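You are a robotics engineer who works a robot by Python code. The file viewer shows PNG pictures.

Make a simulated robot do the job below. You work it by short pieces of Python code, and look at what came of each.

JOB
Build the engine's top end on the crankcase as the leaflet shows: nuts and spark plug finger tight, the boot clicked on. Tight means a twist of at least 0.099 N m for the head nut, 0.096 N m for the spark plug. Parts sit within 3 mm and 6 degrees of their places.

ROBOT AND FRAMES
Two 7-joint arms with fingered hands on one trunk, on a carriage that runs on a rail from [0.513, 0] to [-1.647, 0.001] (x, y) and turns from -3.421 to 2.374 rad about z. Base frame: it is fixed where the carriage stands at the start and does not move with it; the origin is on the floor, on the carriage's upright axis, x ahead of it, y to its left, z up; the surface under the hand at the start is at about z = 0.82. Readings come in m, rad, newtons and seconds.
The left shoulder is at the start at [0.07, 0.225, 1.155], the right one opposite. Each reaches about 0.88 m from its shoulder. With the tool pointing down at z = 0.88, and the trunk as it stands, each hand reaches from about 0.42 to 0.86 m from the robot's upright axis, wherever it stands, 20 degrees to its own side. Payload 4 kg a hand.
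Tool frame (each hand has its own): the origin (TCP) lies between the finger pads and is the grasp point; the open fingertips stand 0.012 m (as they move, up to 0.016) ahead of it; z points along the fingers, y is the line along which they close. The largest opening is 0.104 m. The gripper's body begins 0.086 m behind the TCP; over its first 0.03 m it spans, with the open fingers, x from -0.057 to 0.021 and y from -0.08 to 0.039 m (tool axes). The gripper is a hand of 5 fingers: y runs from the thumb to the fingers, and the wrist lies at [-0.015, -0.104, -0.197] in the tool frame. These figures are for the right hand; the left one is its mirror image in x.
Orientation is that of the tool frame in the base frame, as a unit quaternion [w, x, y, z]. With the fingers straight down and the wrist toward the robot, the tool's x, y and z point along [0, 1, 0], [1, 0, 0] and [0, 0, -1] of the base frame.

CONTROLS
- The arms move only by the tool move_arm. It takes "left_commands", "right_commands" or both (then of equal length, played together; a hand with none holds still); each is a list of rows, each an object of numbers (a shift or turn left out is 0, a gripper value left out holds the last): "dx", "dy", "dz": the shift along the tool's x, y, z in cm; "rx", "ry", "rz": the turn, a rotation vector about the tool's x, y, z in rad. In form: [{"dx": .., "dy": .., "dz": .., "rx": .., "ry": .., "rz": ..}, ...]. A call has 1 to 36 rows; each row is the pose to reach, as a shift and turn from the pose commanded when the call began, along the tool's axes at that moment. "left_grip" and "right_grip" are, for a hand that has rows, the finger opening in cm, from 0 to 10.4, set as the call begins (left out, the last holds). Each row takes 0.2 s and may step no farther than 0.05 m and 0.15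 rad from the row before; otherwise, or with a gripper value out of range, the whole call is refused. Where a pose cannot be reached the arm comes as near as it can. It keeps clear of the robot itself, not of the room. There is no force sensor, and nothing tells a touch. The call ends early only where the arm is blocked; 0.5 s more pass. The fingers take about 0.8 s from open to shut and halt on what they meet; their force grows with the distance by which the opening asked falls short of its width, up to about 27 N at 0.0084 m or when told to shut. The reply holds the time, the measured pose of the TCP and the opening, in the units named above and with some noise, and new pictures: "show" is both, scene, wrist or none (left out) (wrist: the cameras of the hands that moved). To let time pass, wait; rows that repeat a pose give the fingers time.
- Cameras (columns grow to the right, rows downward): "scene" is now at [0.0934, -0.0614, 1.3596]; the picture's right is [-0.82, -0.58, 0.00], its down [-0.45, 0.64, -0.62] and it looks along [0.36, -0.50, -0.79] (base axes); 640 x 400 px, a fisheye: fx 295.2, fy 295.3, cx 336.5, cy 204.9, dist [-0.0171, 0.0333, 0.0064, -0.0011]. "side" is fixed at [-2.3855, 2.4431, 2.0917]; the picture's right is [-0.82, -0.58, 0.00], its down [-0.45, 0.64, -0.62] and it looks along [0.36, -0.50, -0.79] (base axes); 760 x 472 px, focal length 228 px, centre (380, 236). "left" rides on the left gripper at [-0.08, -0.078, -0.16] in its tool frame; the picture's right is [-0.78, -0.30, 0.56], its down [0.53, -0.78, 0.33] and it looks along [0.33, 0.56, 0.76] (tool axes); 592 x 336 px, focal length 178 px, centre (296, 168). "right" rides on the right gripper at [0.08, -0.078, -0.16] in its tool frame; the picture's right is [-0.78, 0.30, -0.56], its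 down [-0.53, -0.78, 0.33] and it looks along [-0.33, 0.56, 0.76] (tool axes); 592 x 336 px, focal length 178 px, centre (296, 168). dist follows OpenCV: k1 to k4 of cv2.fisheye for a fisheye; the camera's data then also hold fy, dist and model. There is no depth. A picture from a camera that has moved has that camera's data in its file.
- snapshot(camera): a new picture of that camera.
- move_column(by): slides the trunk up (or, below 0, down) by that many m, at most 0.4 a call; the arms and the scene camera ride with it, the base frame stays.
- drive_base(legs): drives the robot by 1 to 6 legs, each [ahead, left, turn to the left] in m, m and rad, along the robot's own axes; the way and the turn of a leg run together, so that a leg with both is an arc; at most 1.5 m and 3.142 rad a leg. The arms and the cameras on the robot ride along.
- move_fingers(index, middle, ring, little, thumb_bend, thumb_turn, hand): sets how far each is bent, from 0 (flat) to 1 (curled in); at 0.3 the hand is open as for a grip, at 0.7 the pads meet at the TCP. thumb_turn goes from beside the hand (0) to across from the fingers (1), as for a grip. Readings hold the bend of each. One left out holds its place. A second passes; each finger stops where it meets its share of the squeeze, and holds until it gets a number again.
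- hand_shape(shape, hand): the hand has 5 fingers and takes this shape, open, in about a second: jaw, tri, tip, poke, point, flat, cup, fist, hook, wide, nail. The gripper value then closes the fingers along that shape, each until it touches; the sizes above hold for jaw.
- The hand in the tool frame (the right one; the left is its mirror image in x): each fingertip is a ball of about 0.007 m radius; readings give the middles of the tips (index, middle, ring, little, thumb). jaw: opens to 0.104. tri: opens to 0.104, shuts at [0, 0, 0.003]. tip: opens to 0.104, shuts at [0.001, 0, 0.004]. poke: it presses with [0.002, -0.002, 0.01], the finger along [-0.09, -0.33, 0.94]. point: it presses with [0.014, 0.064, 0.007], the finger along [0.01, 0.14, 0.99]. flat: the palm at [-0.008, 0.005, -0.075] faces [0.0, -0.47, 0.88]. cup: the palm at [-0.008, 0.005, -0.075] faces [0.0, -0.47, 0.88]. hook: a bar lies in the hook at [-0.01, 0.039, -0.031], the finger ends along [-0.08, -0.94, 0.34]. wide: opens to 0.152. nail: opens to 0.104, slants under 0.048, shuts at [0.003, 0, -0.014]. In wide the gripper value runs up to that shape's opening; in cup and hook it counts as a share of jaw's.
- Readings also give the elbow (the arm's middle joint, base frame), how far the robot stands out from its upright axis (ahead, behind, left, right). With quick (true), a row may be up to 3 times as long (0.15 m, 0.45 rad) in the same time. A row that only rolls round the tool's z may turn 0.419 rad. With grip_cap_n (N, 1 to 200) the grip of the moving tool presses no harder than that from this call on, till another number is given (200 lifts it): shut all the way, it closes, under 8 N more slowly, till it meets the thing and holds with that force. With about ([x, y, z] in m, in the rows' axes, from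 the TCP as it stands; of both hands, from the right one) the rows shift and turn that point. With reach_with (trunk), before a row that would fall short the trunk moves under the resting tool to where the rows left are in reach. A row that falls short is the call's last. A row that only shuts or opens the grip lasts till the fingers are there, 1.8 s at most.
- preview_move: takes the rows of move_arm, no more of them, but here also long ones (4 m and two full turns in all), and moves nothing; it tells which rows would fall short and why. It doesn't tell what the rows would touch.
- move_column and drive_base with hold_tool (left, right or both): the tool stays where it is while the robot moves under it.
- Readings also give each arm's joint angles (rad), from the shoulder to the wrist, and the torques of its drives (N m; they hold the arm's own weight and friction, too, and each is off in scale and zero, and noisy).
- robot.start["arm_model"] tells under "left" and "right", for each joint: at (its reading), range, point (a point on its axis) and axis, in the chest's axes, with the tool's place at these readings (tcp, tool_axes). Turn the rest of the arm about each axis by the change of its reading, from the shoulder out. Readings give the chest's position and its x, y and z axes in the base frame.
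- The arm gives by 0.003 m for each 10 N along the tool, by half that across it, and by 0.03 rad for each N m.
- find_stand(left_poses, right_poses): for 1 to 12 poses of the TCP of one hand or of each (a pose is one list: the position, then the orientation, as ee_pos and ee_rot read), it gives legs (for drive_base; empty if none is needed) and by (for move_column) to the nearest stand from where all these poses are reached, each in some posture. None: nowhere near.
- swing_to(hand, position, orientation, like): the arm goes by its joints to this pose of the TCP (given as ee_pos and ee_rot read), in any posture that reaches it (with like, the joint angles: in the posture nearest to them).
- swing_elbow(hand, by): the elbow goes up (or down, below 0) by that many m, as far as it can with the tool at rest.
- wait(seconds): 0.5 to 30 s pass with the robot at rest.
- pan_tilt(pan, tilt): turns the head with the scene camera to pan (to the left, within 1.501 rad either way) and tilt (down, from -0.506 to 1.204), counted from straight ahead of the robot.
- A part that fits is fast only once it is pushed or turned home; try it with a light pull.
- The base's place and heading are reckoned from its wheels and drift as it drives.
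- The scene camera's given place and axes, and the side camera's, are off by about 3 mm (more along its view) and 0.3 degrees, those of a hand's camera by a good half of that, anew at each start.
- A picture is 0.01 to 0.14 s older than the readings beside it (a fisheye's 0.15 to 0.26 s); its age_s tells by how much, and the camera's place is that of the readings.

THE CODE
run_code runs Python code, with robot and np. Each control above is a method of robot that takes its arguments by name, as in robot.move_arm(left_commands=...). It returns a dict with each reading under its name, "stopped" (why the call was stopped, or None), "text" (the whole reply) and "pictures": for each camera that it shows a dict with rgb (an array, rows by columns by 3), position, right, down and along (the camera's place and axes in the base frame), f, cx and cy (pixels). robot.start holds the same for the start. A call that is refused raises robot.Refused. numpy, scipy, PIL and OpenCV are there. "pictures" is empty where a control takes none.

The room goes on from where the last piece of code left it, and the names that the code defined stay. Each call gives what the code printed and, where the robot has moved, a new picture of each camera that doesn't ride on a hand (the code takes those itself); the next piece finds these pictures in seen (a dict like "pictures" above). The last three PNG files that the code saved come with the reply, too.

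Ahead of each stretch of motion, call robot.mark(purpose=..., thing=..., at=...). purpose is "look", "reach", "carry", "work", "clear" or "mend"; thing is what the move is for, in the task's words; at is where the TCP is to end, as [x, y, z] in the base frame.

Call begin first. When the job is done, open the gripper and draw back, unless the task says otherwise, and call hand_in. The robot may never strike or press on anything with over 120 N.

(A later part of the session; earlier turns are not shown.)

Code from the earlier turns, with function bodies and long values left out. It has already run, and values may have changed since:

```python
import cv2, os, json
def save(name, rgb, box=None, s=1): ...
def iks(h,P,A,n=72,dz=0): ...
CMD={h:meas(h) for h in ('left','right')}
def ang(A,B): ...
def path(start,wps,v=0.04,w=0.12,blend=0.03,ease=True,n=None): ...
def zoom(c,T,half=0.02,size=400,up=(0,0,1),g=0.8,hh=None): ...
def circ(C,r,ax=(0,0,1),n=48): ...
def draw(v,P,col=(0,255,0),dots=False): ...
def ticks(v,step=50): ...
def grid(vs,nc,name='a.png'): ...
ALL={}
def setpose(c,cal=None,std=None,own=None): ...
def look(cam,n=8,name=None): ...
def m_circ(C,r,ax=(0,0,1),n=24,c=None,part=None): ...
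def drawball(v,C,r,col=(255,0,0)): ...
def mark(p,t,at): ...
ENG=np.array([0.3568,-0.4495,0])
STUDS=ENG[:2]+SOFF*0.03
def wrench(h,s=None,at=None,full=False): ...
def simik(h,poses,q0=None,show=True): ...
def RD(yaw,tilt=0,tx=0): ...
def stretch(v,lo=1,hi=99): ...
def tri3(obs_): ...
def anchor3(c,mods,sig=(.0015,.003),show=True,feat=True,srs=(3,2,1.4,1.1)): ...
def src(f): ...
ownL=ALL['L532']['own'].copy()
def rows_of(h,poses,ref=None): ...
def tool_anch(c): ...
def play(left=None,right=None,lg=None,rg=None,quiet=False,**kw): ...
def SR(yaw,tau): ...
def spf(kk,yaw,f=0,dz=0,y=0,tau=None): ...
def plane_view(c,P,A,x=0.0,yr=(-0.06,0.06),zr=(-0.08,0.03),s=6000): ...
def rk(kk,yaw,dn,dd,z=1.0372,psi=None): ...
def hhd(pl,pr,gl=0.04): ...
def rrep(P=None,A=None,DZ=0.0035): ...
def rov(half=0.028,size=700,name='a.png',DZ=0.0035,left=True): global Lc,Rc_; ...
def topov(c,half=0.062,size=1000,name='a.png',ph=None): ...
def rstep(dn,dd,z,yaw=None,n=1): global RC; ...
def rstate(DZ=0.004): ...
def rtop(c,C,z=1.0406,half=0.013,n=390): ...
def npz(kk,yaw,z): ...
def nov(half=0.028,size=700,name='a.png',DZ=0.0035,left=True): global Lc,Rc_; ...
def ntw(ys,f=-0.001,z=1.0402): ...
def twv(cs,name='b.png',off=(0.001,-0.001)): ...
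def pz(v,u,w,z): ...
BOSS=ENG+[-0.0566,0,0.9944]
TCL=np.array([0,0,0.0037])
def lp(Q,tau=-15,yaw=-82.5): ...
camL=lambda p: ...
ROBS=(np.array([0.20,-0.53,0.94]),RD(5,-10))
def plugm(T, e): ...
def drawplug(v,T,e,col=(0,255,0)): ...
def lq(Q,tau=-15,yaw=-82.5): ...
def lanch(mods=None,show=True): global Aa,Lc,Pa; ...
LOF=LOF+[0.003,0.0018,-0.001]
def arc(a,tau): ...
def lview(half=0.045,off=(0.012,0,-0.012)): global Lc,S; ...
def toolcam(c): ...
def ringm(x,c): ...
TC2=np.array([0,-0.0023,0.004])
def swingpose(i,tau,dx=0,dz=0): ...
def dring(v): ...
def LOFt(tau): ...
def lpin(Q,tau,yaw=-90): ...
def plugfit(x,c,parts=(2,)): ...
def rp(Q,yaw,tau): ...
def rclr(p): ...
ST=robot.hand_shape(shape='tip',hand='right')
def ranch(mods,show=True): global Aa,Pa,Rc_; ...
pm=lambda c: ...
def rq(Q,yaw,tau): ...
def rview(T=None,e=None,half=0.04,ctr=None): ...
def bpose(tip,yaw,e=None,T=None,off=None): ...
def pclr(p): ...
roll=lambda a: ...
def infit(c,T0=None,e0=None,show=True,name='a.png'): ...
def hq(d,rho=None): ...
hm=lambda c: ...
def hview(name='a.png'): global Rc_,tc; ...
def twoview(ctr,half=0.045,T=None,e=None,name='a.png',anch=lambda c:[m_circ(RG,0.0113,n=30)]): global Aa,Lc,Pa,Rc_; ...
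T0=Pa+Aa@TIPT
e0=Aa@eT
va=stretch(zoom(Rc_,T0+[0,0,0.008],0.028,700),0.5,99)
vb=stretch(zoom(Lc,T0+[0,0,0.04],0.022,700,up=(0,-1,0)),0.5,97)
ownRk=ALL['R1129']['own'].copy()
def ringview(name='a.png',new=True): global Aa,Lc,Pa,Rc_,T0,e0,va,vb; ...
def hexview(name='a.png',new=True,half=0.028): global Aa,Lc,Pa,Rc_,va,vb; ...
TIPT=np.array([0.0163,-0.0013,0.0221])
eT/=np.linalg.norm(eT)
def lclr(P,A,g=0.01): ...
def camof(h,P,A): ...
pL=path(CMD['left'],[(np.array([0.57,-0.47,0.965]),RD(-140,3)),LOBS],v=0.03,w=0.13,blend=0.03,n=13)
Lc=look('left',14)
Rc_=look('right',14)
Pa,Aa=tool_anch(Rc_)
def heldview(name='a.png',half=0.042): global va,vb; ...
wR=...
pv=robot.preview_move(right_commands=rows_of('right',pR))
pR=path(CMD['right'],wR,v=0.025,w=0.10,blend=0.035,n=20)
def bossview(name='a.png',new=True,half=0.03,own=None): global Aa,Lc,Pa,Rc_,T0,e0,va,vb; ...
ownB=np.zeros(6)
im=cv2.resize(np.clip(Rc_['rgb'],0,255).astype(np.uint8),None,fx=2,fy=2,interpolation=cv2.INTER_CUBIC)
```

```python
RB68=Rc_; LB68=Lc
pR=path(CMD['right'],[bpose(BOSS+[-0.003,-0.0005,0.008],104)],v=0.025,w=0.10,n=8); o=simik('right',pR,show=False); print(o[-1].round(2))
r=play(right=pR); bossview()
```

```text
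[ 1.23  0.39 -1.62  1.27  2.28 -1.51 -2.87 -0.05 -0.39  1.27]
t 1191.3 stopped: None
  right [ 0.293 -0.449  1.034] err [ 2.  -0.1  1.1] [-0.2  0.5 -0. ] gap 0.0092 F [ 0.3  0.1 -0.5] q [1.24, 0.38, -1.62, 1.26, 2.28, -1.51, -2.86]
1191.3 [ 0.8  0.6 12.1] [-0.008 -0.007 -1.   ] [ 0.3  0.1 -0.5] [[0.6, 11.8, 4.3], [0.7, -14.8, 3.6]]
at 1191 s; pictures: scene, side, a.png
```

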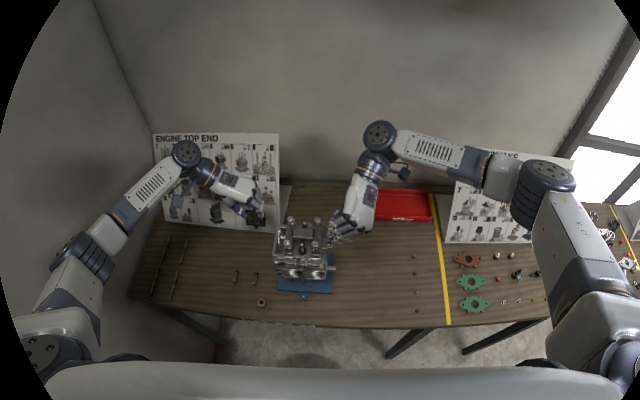

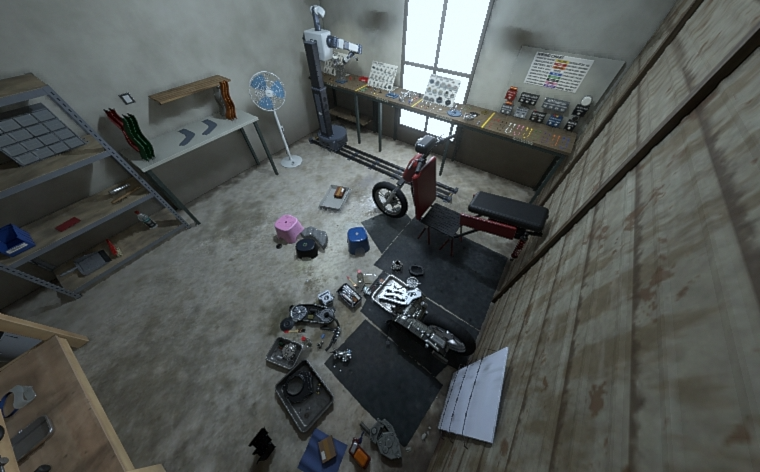

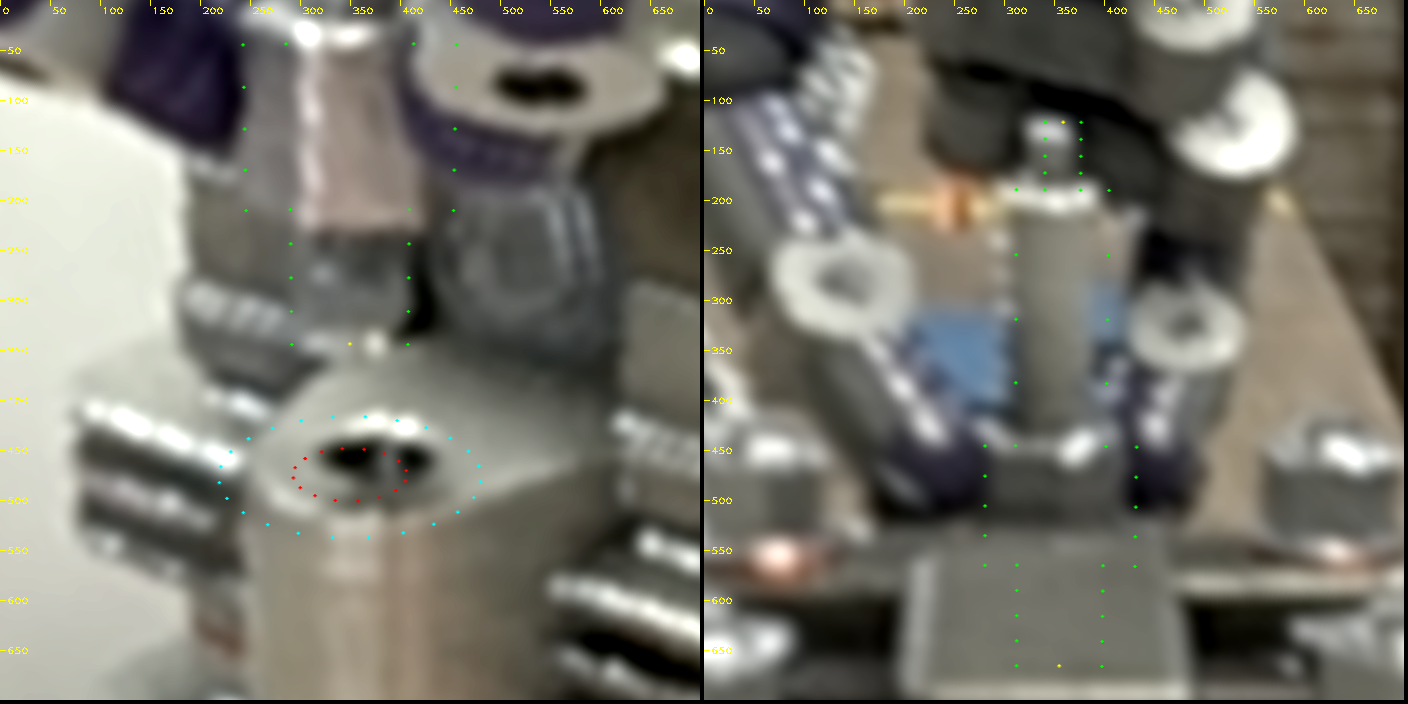

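```python
P,A=CMD['right']; d=np.array([0.0028,-0.0005,-0.0075])
r=play(right=[(P+d*[0.7,0.7,0.3],A),(P+d*[1,1,0.7],A),(P+d,A)],quiet=True); bossview()
```

```text
1192.3 [1.5 0.  4.8] [-0.009 -0.005 -1.   ] [-0.  -0.1  0. ] [[0.6, 11.8, 4.3], [0.7, -14.8, 3.6]]
at 1192 s; pictures: scene, side, a.png
```

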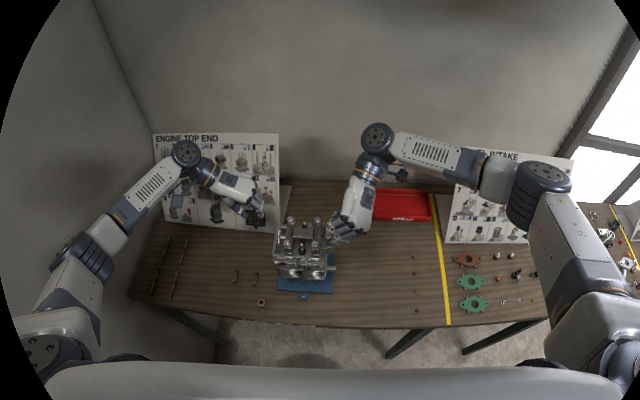

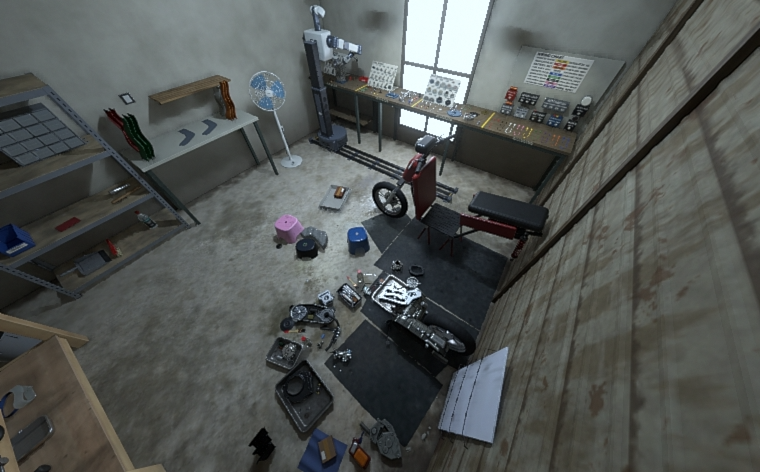

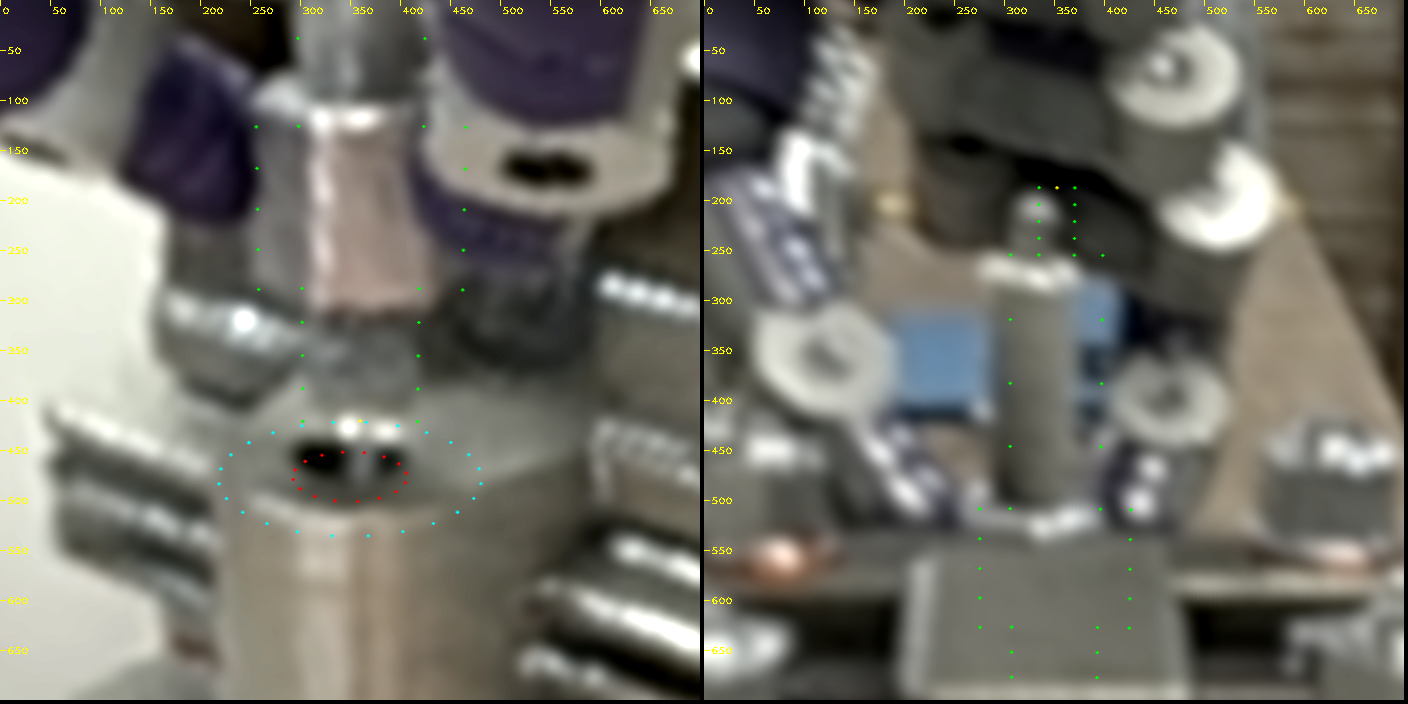

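```python
P,A=CMD['right']; d=np.array([0.0,0.0011,-0.003])
r=play(right=[(P+d*[1,1,0.4],A),(P+d,A)],quiet=True); bossview()
```

```text
1193.2 [2.6 0.4 1.1] [-0.01  -0.006 -1.   ] [ 0.4 -0.1 -0.5] [[0.6, 11.8, 4.3], [0.2, -14.7, 2.8]]
at 1193 s; pictures: scene, side, a.png
```

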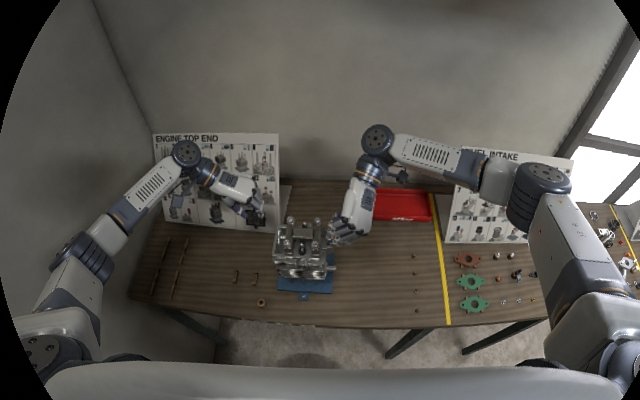

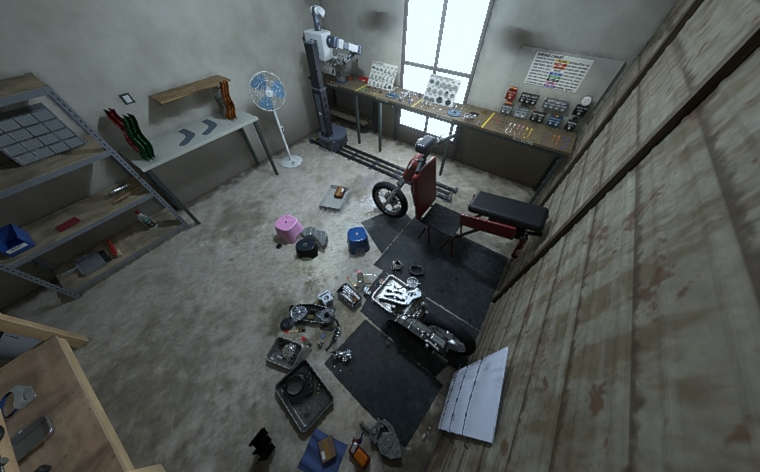

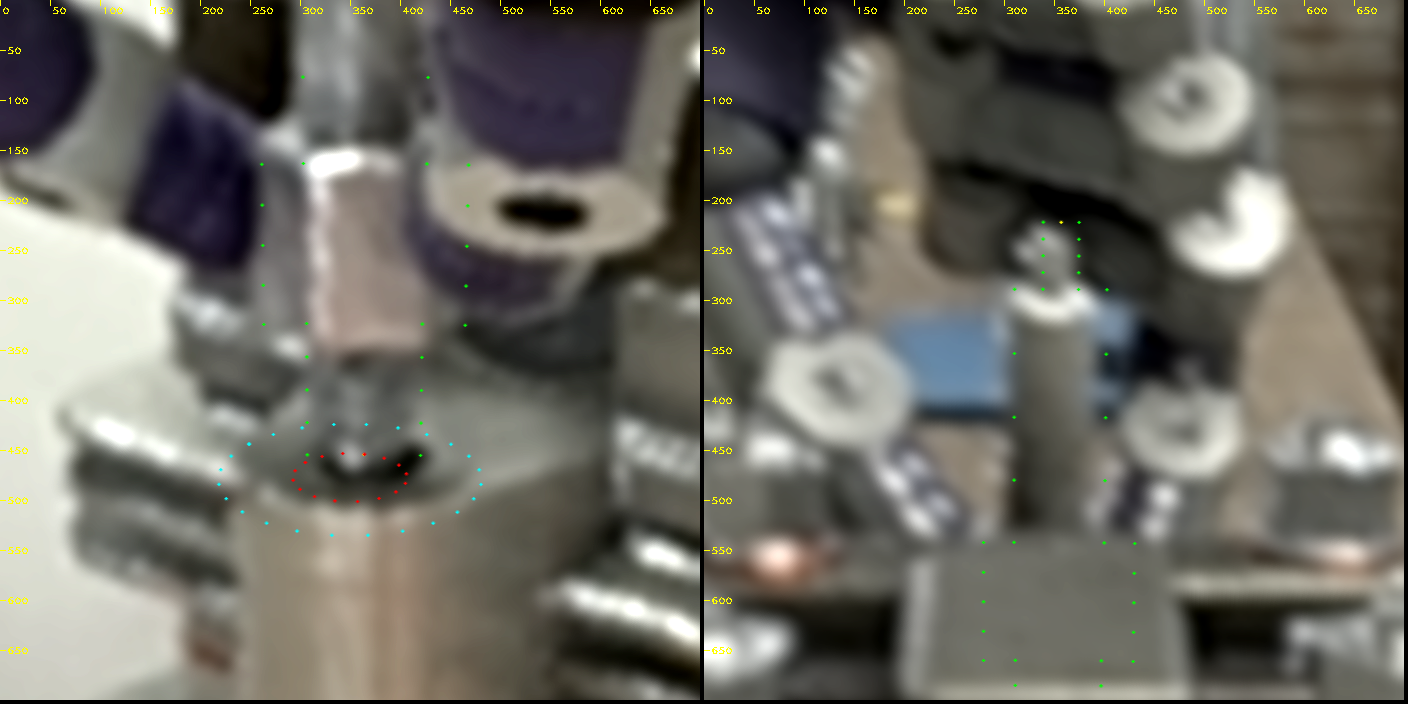

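```python
P,A=CMD['right']; d=np.array([0.0006,-0.0004,-0.004])
r=play(right=[(P+d*[1,1,0.4],A),(P+d,A)],quiet=True); bossview()
```

```text
1194.1 [ 0.8  0.8 -1.3] [-0.011 -0.006 -1.   ] [ 3.2 -0.1 -2. ] [[1.8, 2.7, 1.4], [1.1, -8.2, 0.8]]
at 1194 s; pictures: scene, side, a.png
```

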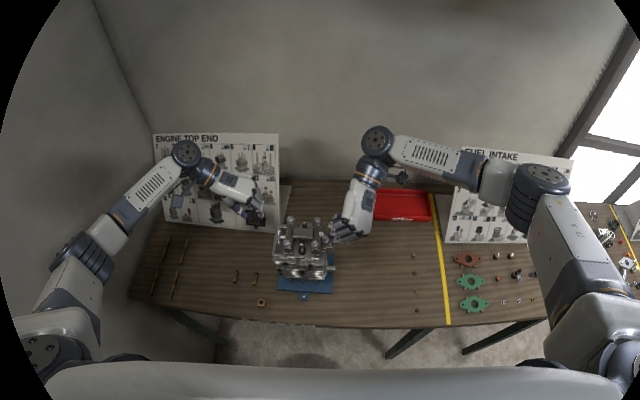

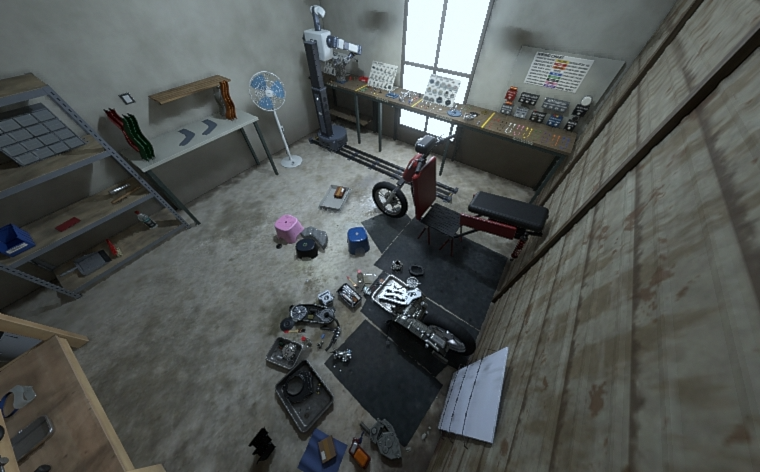

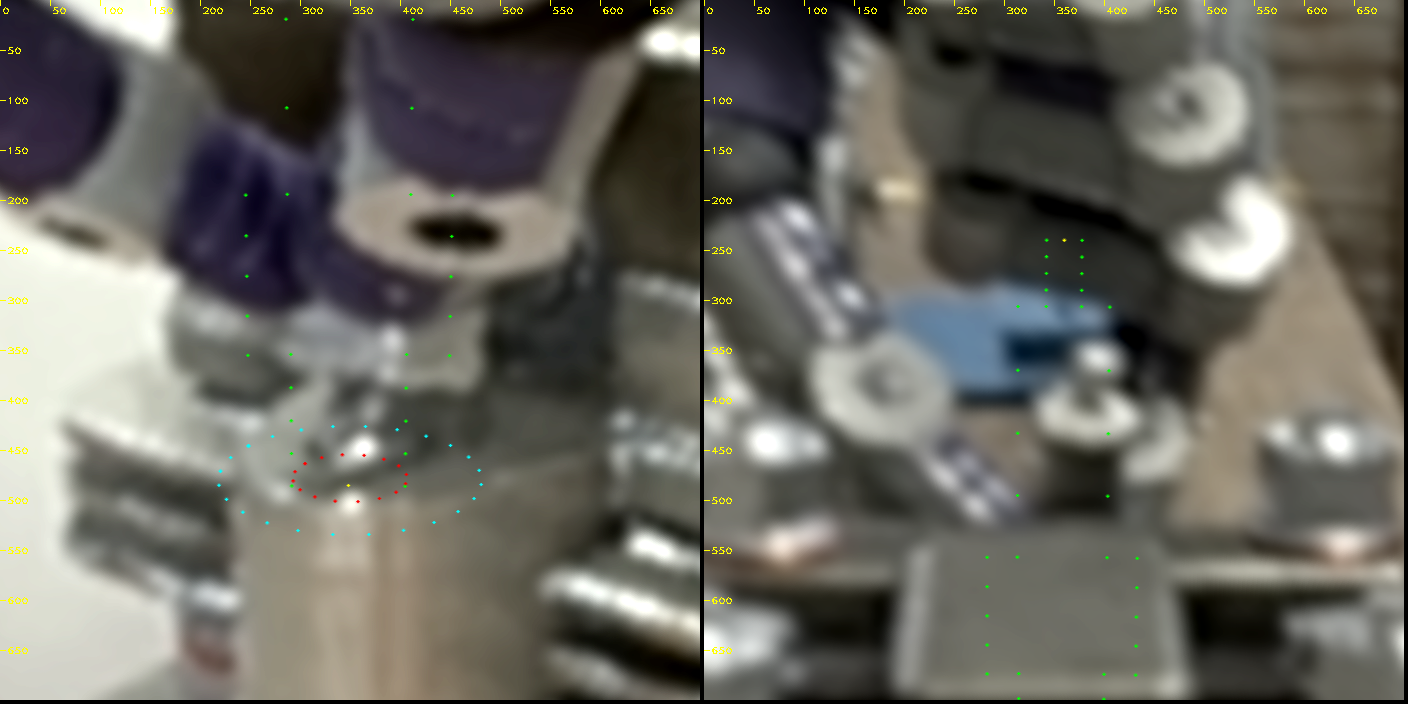

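```python
Rc_=look('right',20); Lc=look('left',20); Lc['own']=ownL.copy(); setpose(Lc); Sc=look('scene',20)
va=stretch(zoom(Rc_,BOSS+[0,0,0.018],0.04,700),0.5,99.5); vb=stretch(zoom(Lc,BOSS+[0.01,0,0.04],0.04,700),0.5,99.5); vc=stretch(zoom(Sc,BOSS+[0.005,0,0.03],0.06,700,up=(0,-1,0)),0.5,99.5)
for v in (va,vb,vc): ticks(v,50); draw(v,circ(BOSS,0.005,np.array([0,0,1.]),16),(255,0,0),True)
grid([va,vb,vc],2,'a.png'); print(ST['t'],ST['right_fingertips'],wrench('right'))
```

```text
1194.1 [[0.0018, 0.0027, 0.0014], [-0.0081, -0.0016, -0.0584], [-0.025, -0.0052, -0.0647], [-0.0367, -0.0053, -0.0705], [0.0011, -0.0082, 0.0008]] [ 3.24  -0.104 -2.027]
at 1194 s; pictures: a.png
```

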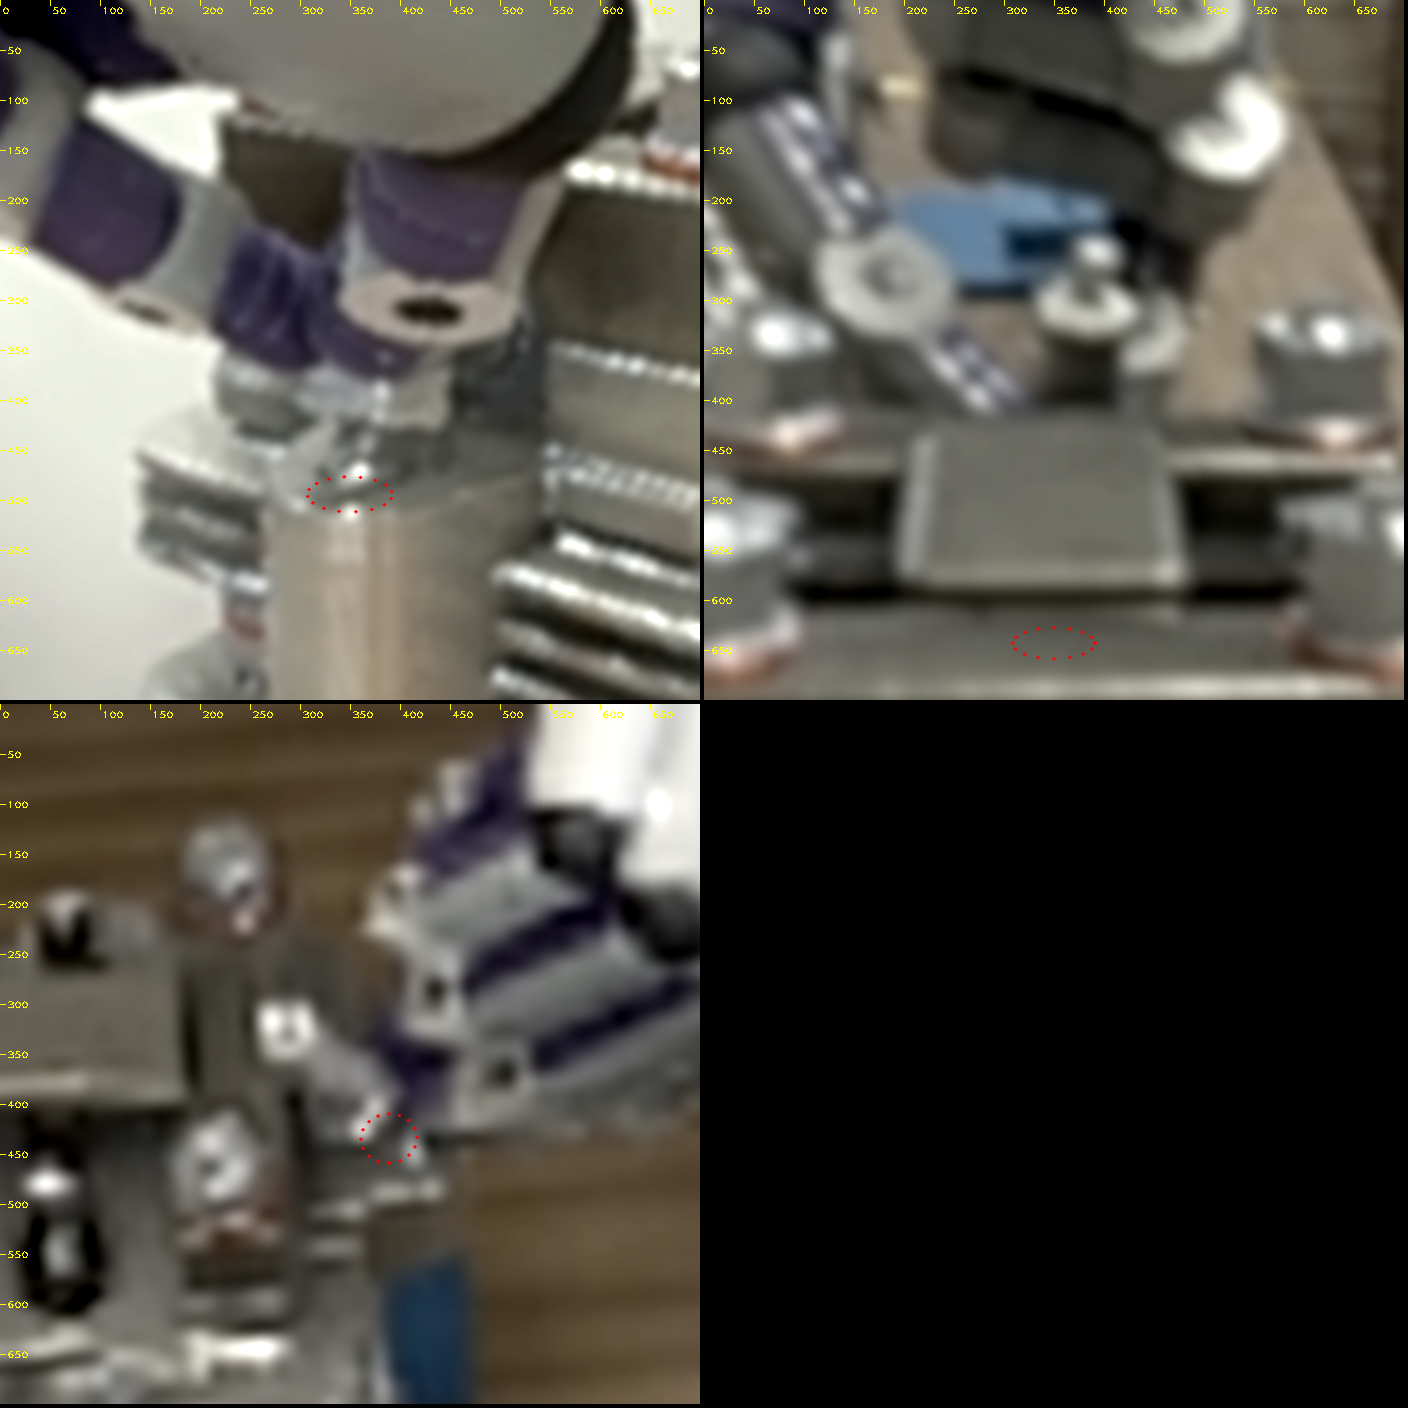

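```python
P,A=CMD['right']; b=np.array([-0.97,-0.24,0.12])
mark('mend','spark plug',ROBS[0])
r=play(right=[(P+b*s,A) for s in (0.0015,0.004,0.009,0.018,0.03)],quiet=True)
def three(name='a.png',T=None,half=0.04):
    global Rc_,Lc,va,vb
    T=BOSS+[0.005,0,0.028] if T is None else T
    Rc_=look('right',14); Lc=look('left',14)
    va=stretch(zoom(Rc_,T,half,700),0.5,99.5); vb=stretch(zoom(Lc,T,half,700),0.5,99.5)
    for v in (va,vb): ticks(v,50); draw(v,circ(BOSS,0.005,np.array([0,0,1.]),16),(255,0,0),True)
    grid([va,vb],2,name); print(ST['t'],wrench('right').round(1),wrench('left').round(1))
three()
```

```text
1195.7 [0.  0.1 0.3] [-0.3 -0.  -0.4]
at 1196 s; pictures: scene, side, a.png
```

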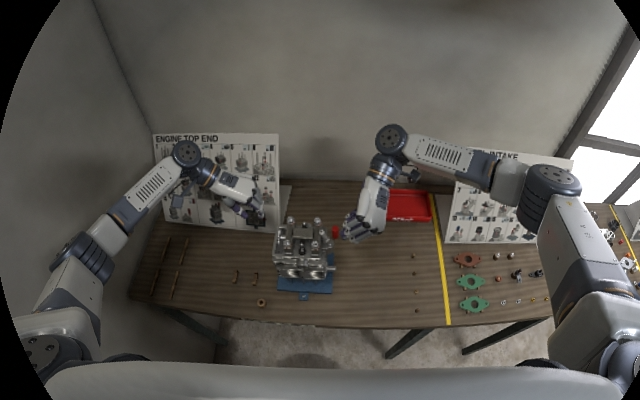

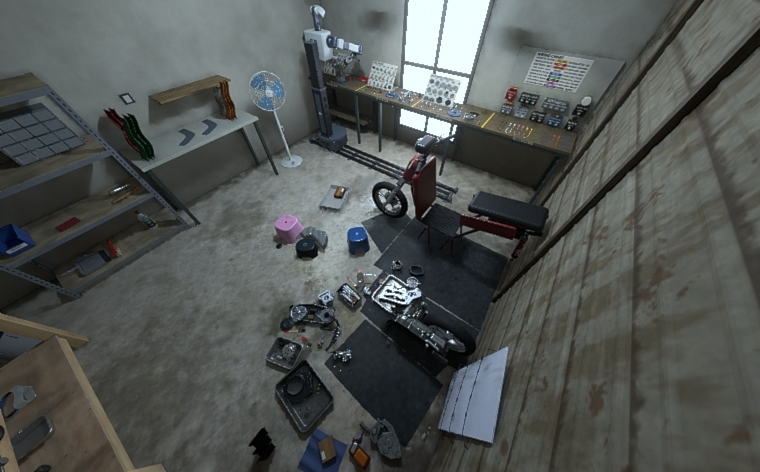

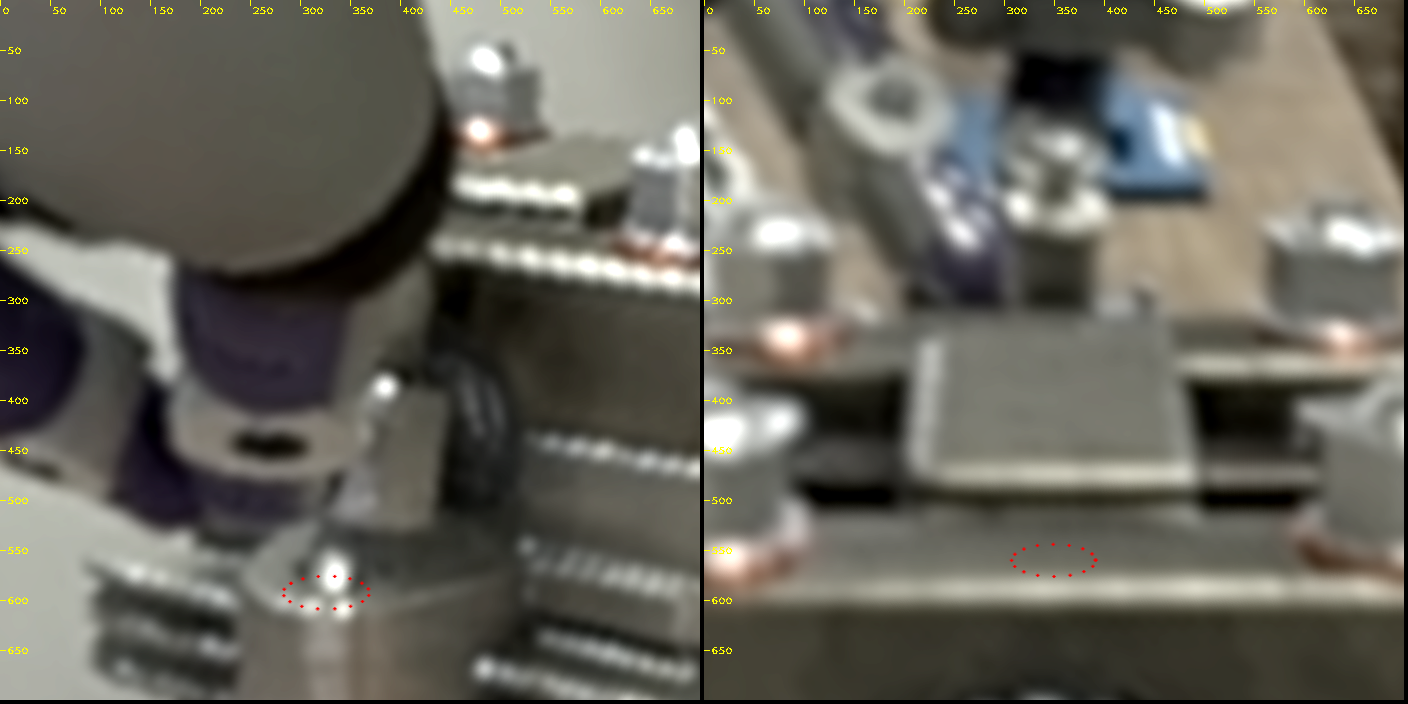

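```python
print(ROBS, camof('right',*ROBS)[0], LOF, TCL, TC2)
pL=path(CMD['left'],[(np.array([0.48,-0.50,1.07]),RD(-150,3)),(np.array([0.40,-0.46,1.10]),RD(-100)),(np.array([0.335,-0.452,1.09]),RD(-62))],v=0.035,w=0.135,blend=0.03)
pR=path(CMD['right'],[(np.array([0.22,-0.49,0.99]),SR(70,-30)),ROBS],v=0.03,w=0.125,blend=0.03,n=len(pL))
print(len(pL),max(ang(a[1],b[1]) for a,b in zip(pL[:-1],pL[1:])),max(ang(a[1],b[1]) for a,b in zip(pR[:-1],pR[1:])))
print([round(float(hhd(a,b,0.01)),3) for a,b in zip(pL,pR)]); print([round(float(rclr(p)[0]),3) for p in pR]); print([round(float(lclr(*p)[0]),3) for p in pL])
oL=simik('left',pL); oR=simik('right',pR)
pS=[(BOSS+[0,0,0.047],RD(y)) for y in range(-60,-320,-10)]
o=simik('left',pS,q0=oL[-1,:7]); print([round(float(hhd(a,ROBS,0.01)),3) for a in pS])
```

```text
(array([ 0.2 , -0.53,  0.94]), array([[-0.086,  0.981,  0.174],
       [ 0.996,  0.087,  0.   ],
       [-0.015,  0.173, -0.985]])) [ 0.09  -0.456  1.083] [ 0.004 -0.005  0.002] [0.    0.    0.004] [ 0.    -0.002  0.004]
17 0.1349966249876797 0.11545464455951034
[0.187, 0.191, 0.196, 0.191, 0.189, 0.184, 0.177, 0.17, 0.165, 0.161, 0.158, 0.158, 0.157, 0.156, 0.149, 0.143, 0.14]
[0.035, 0.043, 0.053, 0.06, 0.067, 0.072, 0.072, 0.07, 0.068, 0.068, 0.068, 0.066, 0.065, 0.065, 0.065, 0.066, 0.067]
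[0.035, 0.038, 0.044, 0.053, 0.061, 0.064, 0.059, 0.052, 0.046, 0.043, 0.042, 0.041, 0.04, 0.041, 0.044, 0.038, 0.036]
[[ 0.786  0.797 -0.945  1.351  1.86  -1.241 -1.403  0.736 -0.237  1.211]
 [ 0.784  0.919 -0.956  1.627  1.731 -1.058 -0.961  0.764 -0.214  1.231]
 [ 0.823  0.997 -0.982  1.852  1.496 -0.972 -0.45   0.779 -0.204  1.251]
 [ 0.823  1.    -1.     2.032  1.161 -0.983  0.088  0.78  -0.203  1.252]
 [ 0.808  0.927 -1.     2.17   0.844 -1.165  0.563  0.765 -0.216  1.236]
 [ 0.814  0.789 -1.023  2.254  0.621 -1.459  0.923  0.734 -0.243  1.213]
 [ 0.822  0.612 -1.073  2.252  0.451 -1.746  1.197  0.686 -0.272  1.189]
 [ 0.821  0.429 -1.12   2.182  0.319 -1.994  1.424  0.631 -0.294  1.169]
 [ 0.814  0.296 -1.139  2.098  0.241 -2.152  1.574  0.588 -0.304  1.158]] [ 0.814  0.296 -1.139  2.098  0.241 -2.152  1.574  0.588 -0.304  1.158]
[[ 1.218  0.439 -1.625  1.249  2.271 -1.506 -2.888 -0.068 -0.379  1.268]
 [ 1.219  0.515 -1.642  1.319  2.259 -1.367 -2.711 -0.091 -0.37   1.272]
 [ 1.226  0.579 -1.668  1.383  2.229 -1.225 -2.523 -0.111 -0.362  1.277]
 [ 1.226  0.612 -1.69   1.403  2.225 -1.116 -2.344 -0.121 -0.357  1.278]
 [ 1.211  0.621 -1.7    1.381  2.263 -1.04  -2.182 -0.124 -0.354  1.275]
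 [ 1.2    0.629 -1.715  1.364  2.295 -0.956 -2.014 -0.126 -0.351  1.272]
 [ 1.196  0.634 -1.739  1.351  2.32  -0.866 -1.837 -0.128 -0.35   1.271]
 [ 1.201  0.635 -1.775  1.341  2.338 -0.77  -1.649 -0.128 -0.35   1.272]
 [ 1.212  0.632 -1.812  1.334  2.347 -0.697 -1.498 -0.127 -0.351  1.274]] [ 1.212  0.632 -1.812  1.334  2.347 -0.697 -1.498 -0.127 -0.351  1.274]
[[ 0.759  0.215 -1.231  1.966  0.15  -2.085  1.653  0.56  -0.295  1.139]
 [ 0.816  0.405 -1.281  2.094  0.287 -1.722  1.315  0.623 -0.294  1.163]
 [ 0.89   0.571 -1.304  2.11   0.529 -1.31   0.877  0.673 -0.288  1.196]
 [ 1.009  0.653 -1.364  2.007  0.959 -0.99   0.253  0.697 -0.295  1.232]
 [ 1.098  0.615 -1.399  1.821  1.483 -0.983 -0.53   0.687 -0.313  1.25 ]
 [ 1.137  0.489 -1.387  1.603  1.772 -1.253 -1.152  0.65  -0.338  1.252]
 [ 1.19   0.332 -1.424  1.404  1.86  -1.556 -1.622  0.601 -0.363  1.259]
 [ 1.246  0.185 -1.501  1.274  1.83  -1.802 -2.045  0.553 -0.38   1.272]
 [ 1.297  0.082 -1.601  1.259  1.721 -1.955 -2.453  0.518 -0.388  1.286]] [ 1.314  0.06  -1.637  1.281  1.673 -1.983 -2.586  0.51  -0.39   1.291]
[0.095, 0.09, 0.086, 0.081, 0.075, 0.07, 0.067, 0.065, 0.065, 0.066, 0.068, 0.072, 0.077, 0.081, 0.078, 0.077, 0.078, 0.08, 0.083, 0.088, 0.087, 0.083, 0.08, 0.078, 0.076, 0.073]
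at 1196 s; pictures: none, as the robot has not moved
```

```python
print(iks('left',BOSS+[0.017,0,0.047],RD(-72),36)[::3].round(2))
pL=path(CMD['left'],[(np.array([0.48,-0.50,1.07]),RD(-150,3)),(np.array([0.40,-0.465,1.095]),RD(-105)),(np.array([0.322,-0.454,1.082]),RD(-72))],v=0.035,w=0.135,blend=0.03)
pR=path(CMD['right'],[(np.array([0.22,-0.49,0.99]),SR(70,-30)),ROBS],v=0.03,w=0.125,blend=0.03,n=len(pL))
mark('mend','spark plug',BOSS+[0.017,0,0.05])
r=play(left=pL,right=pR,rg=3.0)
if not r['stopped']:
    ST=robot.hand_shape(shape='tri',hand='left'); print(ST['left_fingertips'])
    three(T=BOSS+[0.008,0,0.04],half=0.055)
```

```text
[[ 0.02 -0.34 -0.5   2.06 -0.7  -1.65  0.45  0.38 -0.09  1.06  0.06]
 [ 0.1  -0.22 -0.57  2.06  2.54  1.74 -2.56  0.42 -0.11  1.05  0.19]
 [ 0.28  0.01 -0.75  2.06 -0.37 -1.88  0.86  0.49 -0.17  1.06  0.12]
 [ 0.5   0.21 -0.97  2.06 -0.09 -1.96  1.18  0.56 -0.23  1.09  0.05]
 [ 0.92  0.38 -1.38  2.06  0.33 -1.9   1.66  0.61 -0.32  1.18  0.11]
 [ 1.07  0.39 -1.54  2.06 -2.68  1.84 -1.33  0.62 -0.34  1.22  0.17]
 [ 1.38  0.36 -1.85  2.06  0.68 -1.67  2.07  0.61 -0.38  1.31  0.34]
 [ 1.53  0.31 -1.99  2.06 -2.38  1.57 -0.95  0.59 -0.39  1.36  0.44]
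 [ 1.78  0.15 -2.24  2.06  0.91 -1.34  2.4   0.55 -0.39  1.44  0.32]
 [ 1.89  0.06 -2.35  2.06 -2.18  1.22 -0.65  0.52 -0.39  1.47  0.21]
 [ 2.08 -0.17 -2.54  2.06  1.04 -0.96  2.68  0.44 -0.36  1.53  0.03]]
t 1200.0 stopped: None
  left [ 0.32  -0.454  1.081] err [-2.3  0.5 -1.1] [0.2 0.3 0.2] gap 0.0303 F [ 0.1  0.4 -0.1] q [0.86, 0.34, -1.21, 2.1, 0.31, -2.01, 1.52]
  right [ 0.2   -0.53   0.941] err [0.2 0.  1. ] [-0.1  0.3  0.4] gap 0.0271 F [-0.7 -0.1 -0.1] q [1.23, 0.63, -1.82, 1.34, 2.34, -0.7, -1.49]
[[-0.0087, 0.0584, 0.0026], [0.0085, 0.0541, 0.0038], [0.0255, -0.0066, -0.0546], [0.036, -0.0075, -0.0617], [0.0002, -0.0582, 0.0018]]
1200.9 [-0.6  0.2  0.5] [-0.1  0.2  0.5]
at 1205 s; pictures: scene, side, a.png
```

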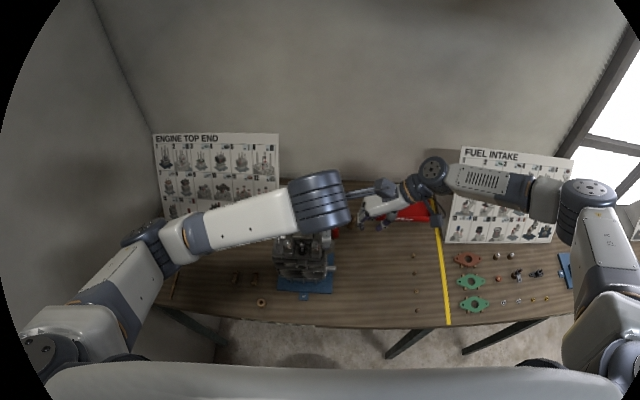

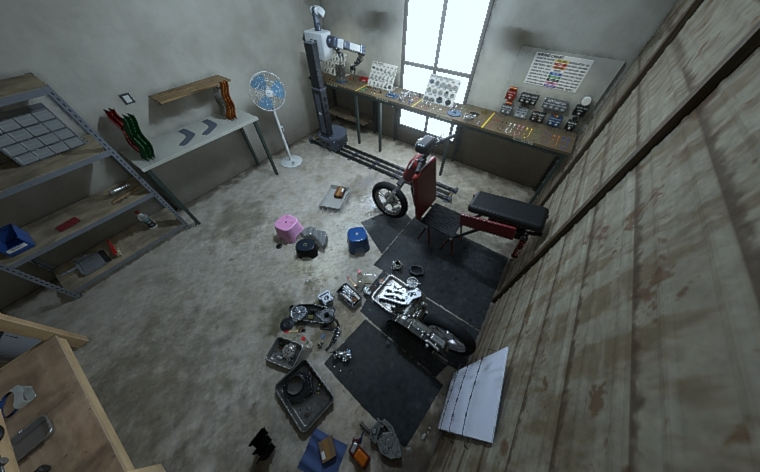

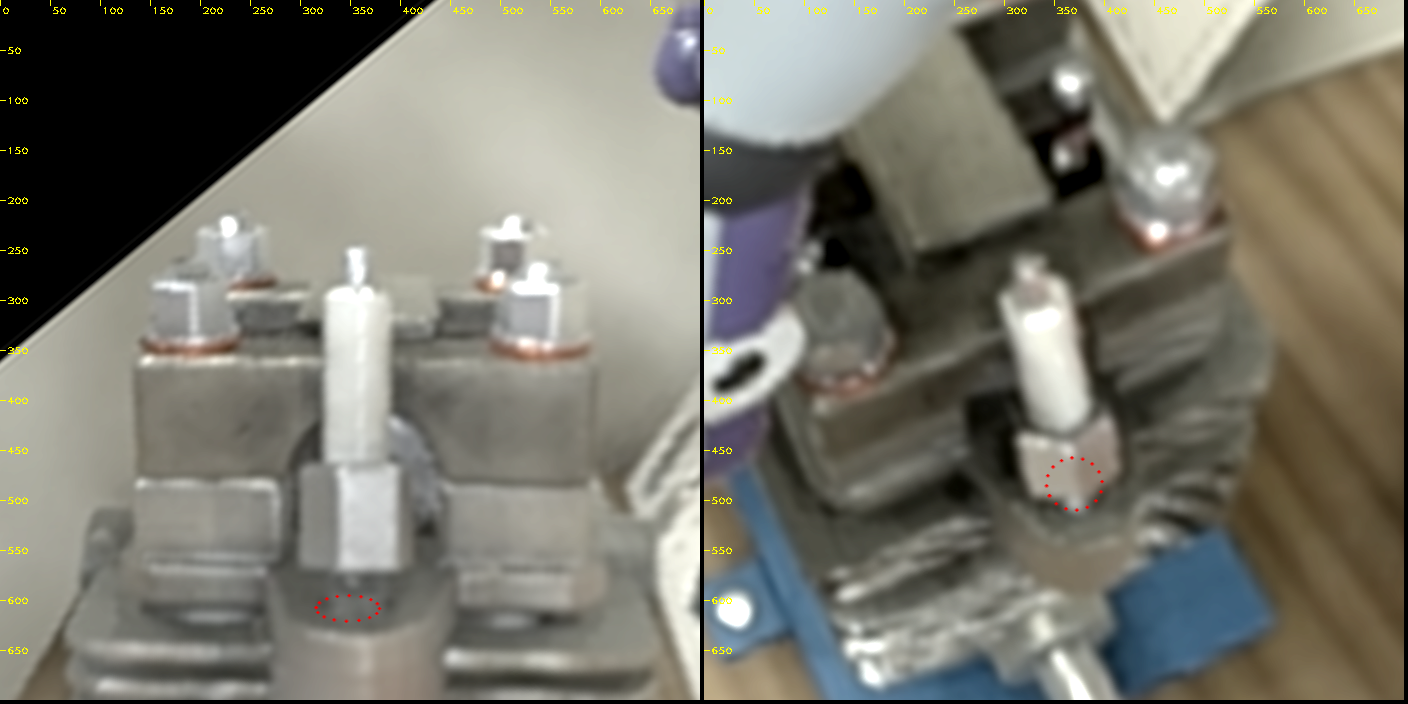

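```python
def tmods(c):
    M=[]
    for j in range(4):
        C=np.r_[STUDS[j][:2],1.0292]; M.append(m_circ(C,0.0085,n=14,c=c,part=(-80,80)))
    x=ENG[0]-0.0385; y=ENG[1]
    for a,b in (([x,y-0.036,1.0286],[x,y+0.036,1.0286]),([x,y-0.0385,1.010],[x,y-0.0385,1.027]),([x,y+0.0385,1.010],[x,y+0.0385,1.027])):
        a,b=np.array(a),np.array(b); M.append((np.linspace(a,b,10),np.tile((b-a)/np.linalg.norm(b-a),(10,1))))
    return M
def tdraw(v):
    for P_,_ in tmods(v): draw(v,P_,(0,255,255),True)
    for j in range(4): draw(v,circ(np.r_[STUDS[j][:2],1.044],0.0035,np.array([0,0,1.]),10),(255,0,0),True)
    draw(v,circ(BOSS,0.005,np.array([0,0,1.]),16),(255,0,0),True)
vs=[]
for c in (Rc_,Lc):
    anchor3(c,tmods(c),sig=(.002,.004),srs=(3,2,1.4,1.1)); v=stretch(zoom(c,BOSS+[0.02,0,0.03],0.055,900),0.5,99.5); ticks(v,50); tdraw(v); vs.append(v)
grid(vs,2,'a.png'); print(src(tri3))
```

```text
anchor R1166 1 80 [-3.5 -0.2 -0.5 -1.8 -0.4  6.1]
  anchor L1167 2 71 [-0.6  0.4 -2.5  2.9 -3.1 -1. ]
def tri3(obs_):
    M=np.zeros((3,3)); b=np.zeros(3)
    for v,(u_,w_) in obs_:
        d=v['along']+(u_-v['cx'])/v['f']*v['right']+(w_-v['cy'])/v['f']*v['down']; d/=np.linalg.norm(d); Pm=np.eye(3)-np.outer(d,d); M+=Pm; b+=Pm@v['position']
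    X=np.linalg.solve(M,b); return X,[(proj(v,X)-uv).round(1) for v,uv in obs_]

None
at 1205 s; pictures: a.png
```

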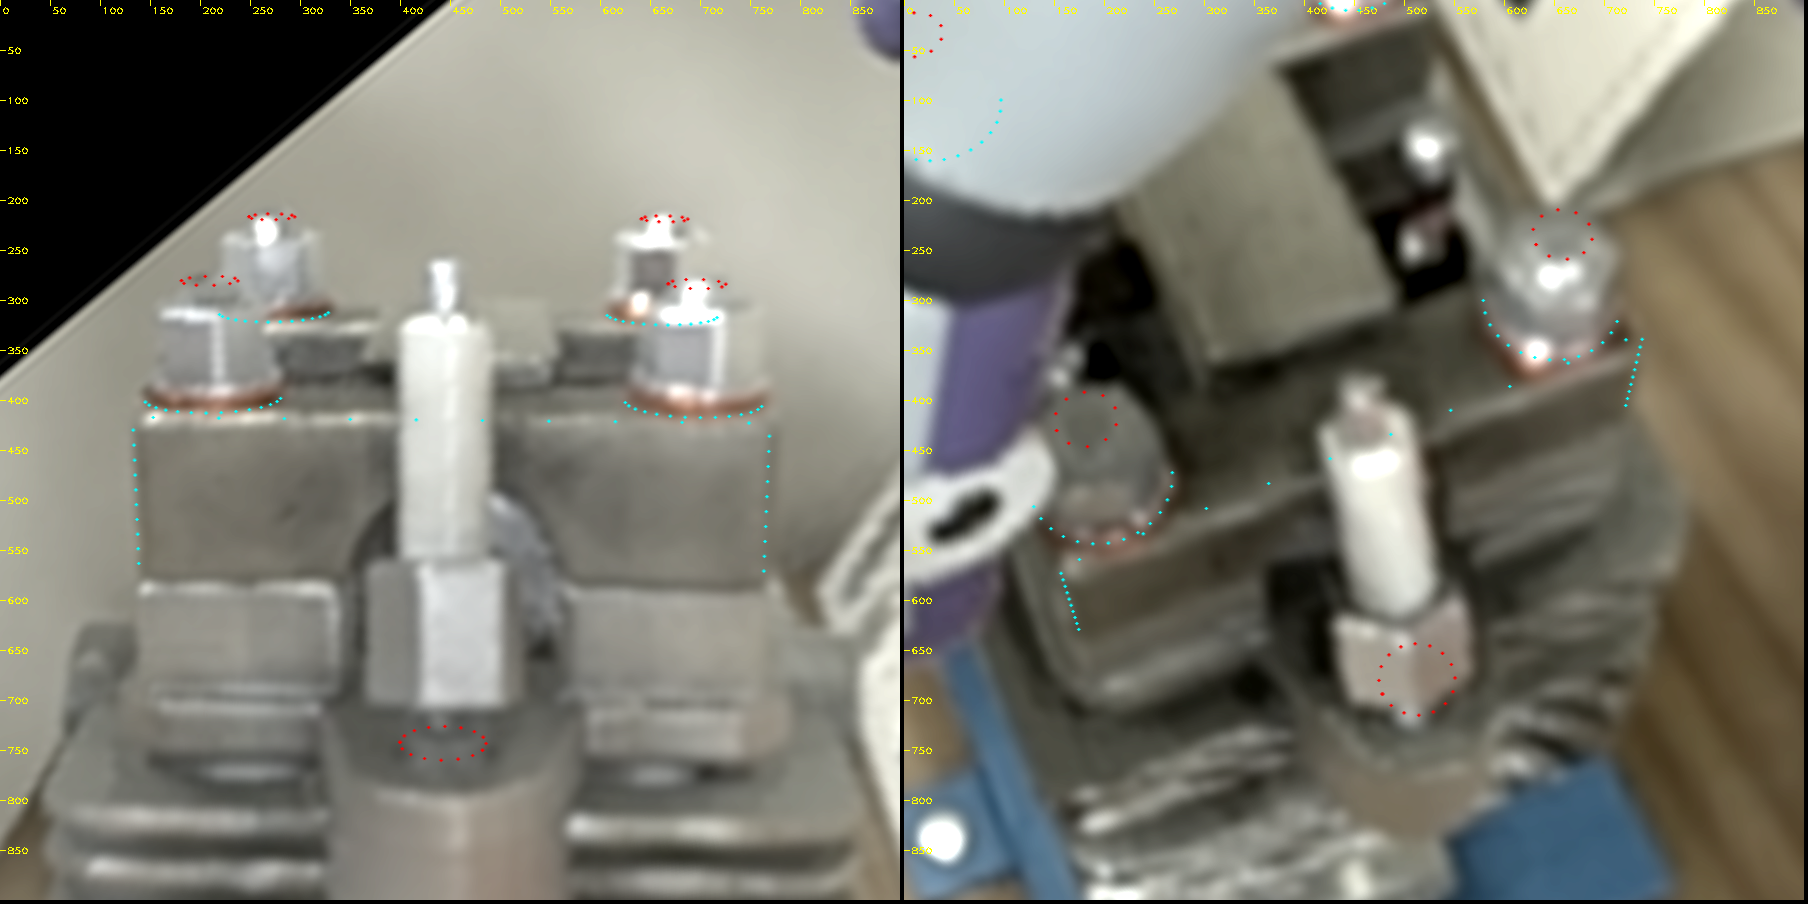

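```python
ownB=Rc_['own'].copy()
for nm,a,b in (('term',(443,262),(459,372)),('instop',(446,316),(464,412)),('hextop',(444,558),(491,572))):
    X,e=tri3([(vs[0],a),(vs[1],b)]); print(nm,((X-ENG)*1000).round(1),e)
Pl,Al=tool_anch(Lc); print('left tool anchored',Pl,'cmd',CMD['left'][0],'read',ST['left_ee_pos'])
for n in ('L438','L440','L256','L285','L290','L449'):
    s=ALL[n]['st']; print(n,s['left_opening'] if 'left_opening' in s else [ (k_,s[k_]) for k_ in s if 'left' in k_ and ('open' in k_ or 'grip' in k_)],(np.array(s['left_fingertips'])[[0,1,4]]*1000).round(1).tolist())
```

```text
term [ -39.5    0.4 1048. ] [array([ 2.1, -0.6]), array([-1.9,  1.3])]
instop [ -41.2    0.3 1041.8] [array([-0.3,  0.1]), array([ 0.2, -0.2])]
hextop [ -49.6    0.2 1014.6] [array([-0.6,  0.2]), array([ 0.5, -0.4])]
left tool anchored [ 0.317 -0.451  1.08 ] cmd [ 0.322 -0.454  1.082] read [0.3199, -0.4535, 1.0809]
L438 [] [[-9.1, 21.7, 4.5], [8.7, 21.8, 4.2], [-0.2, -22.9, 2.5]]
L440 [] [[-8.8, 10.9, 4.0], [8.6, 11.8, 3.7], [-1.4, -15.3, 2.7]]
L256 [] [[-8.5, 16.9, 3.2], [9.2, 17.9, 3.2], [0.4, -16.1, 1.3]]
L285 [] [[-8.2, 21.7, 3.9], [9.0, 20.2, 3.9], [0.1, -21.7, 3.2]]
L290 [] [[-8.7, 13.0, 2.8], [9.3, 12.6, 4.2], [-0.2, -14.2, 2.2]]
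L449 [] [[-9.3, 19.1, 4.3], [8.6, 18.8, 4.2], [0.3, -20.2, 2.8]]
at 1205 s; pictures: none, as the robot has not moved
```

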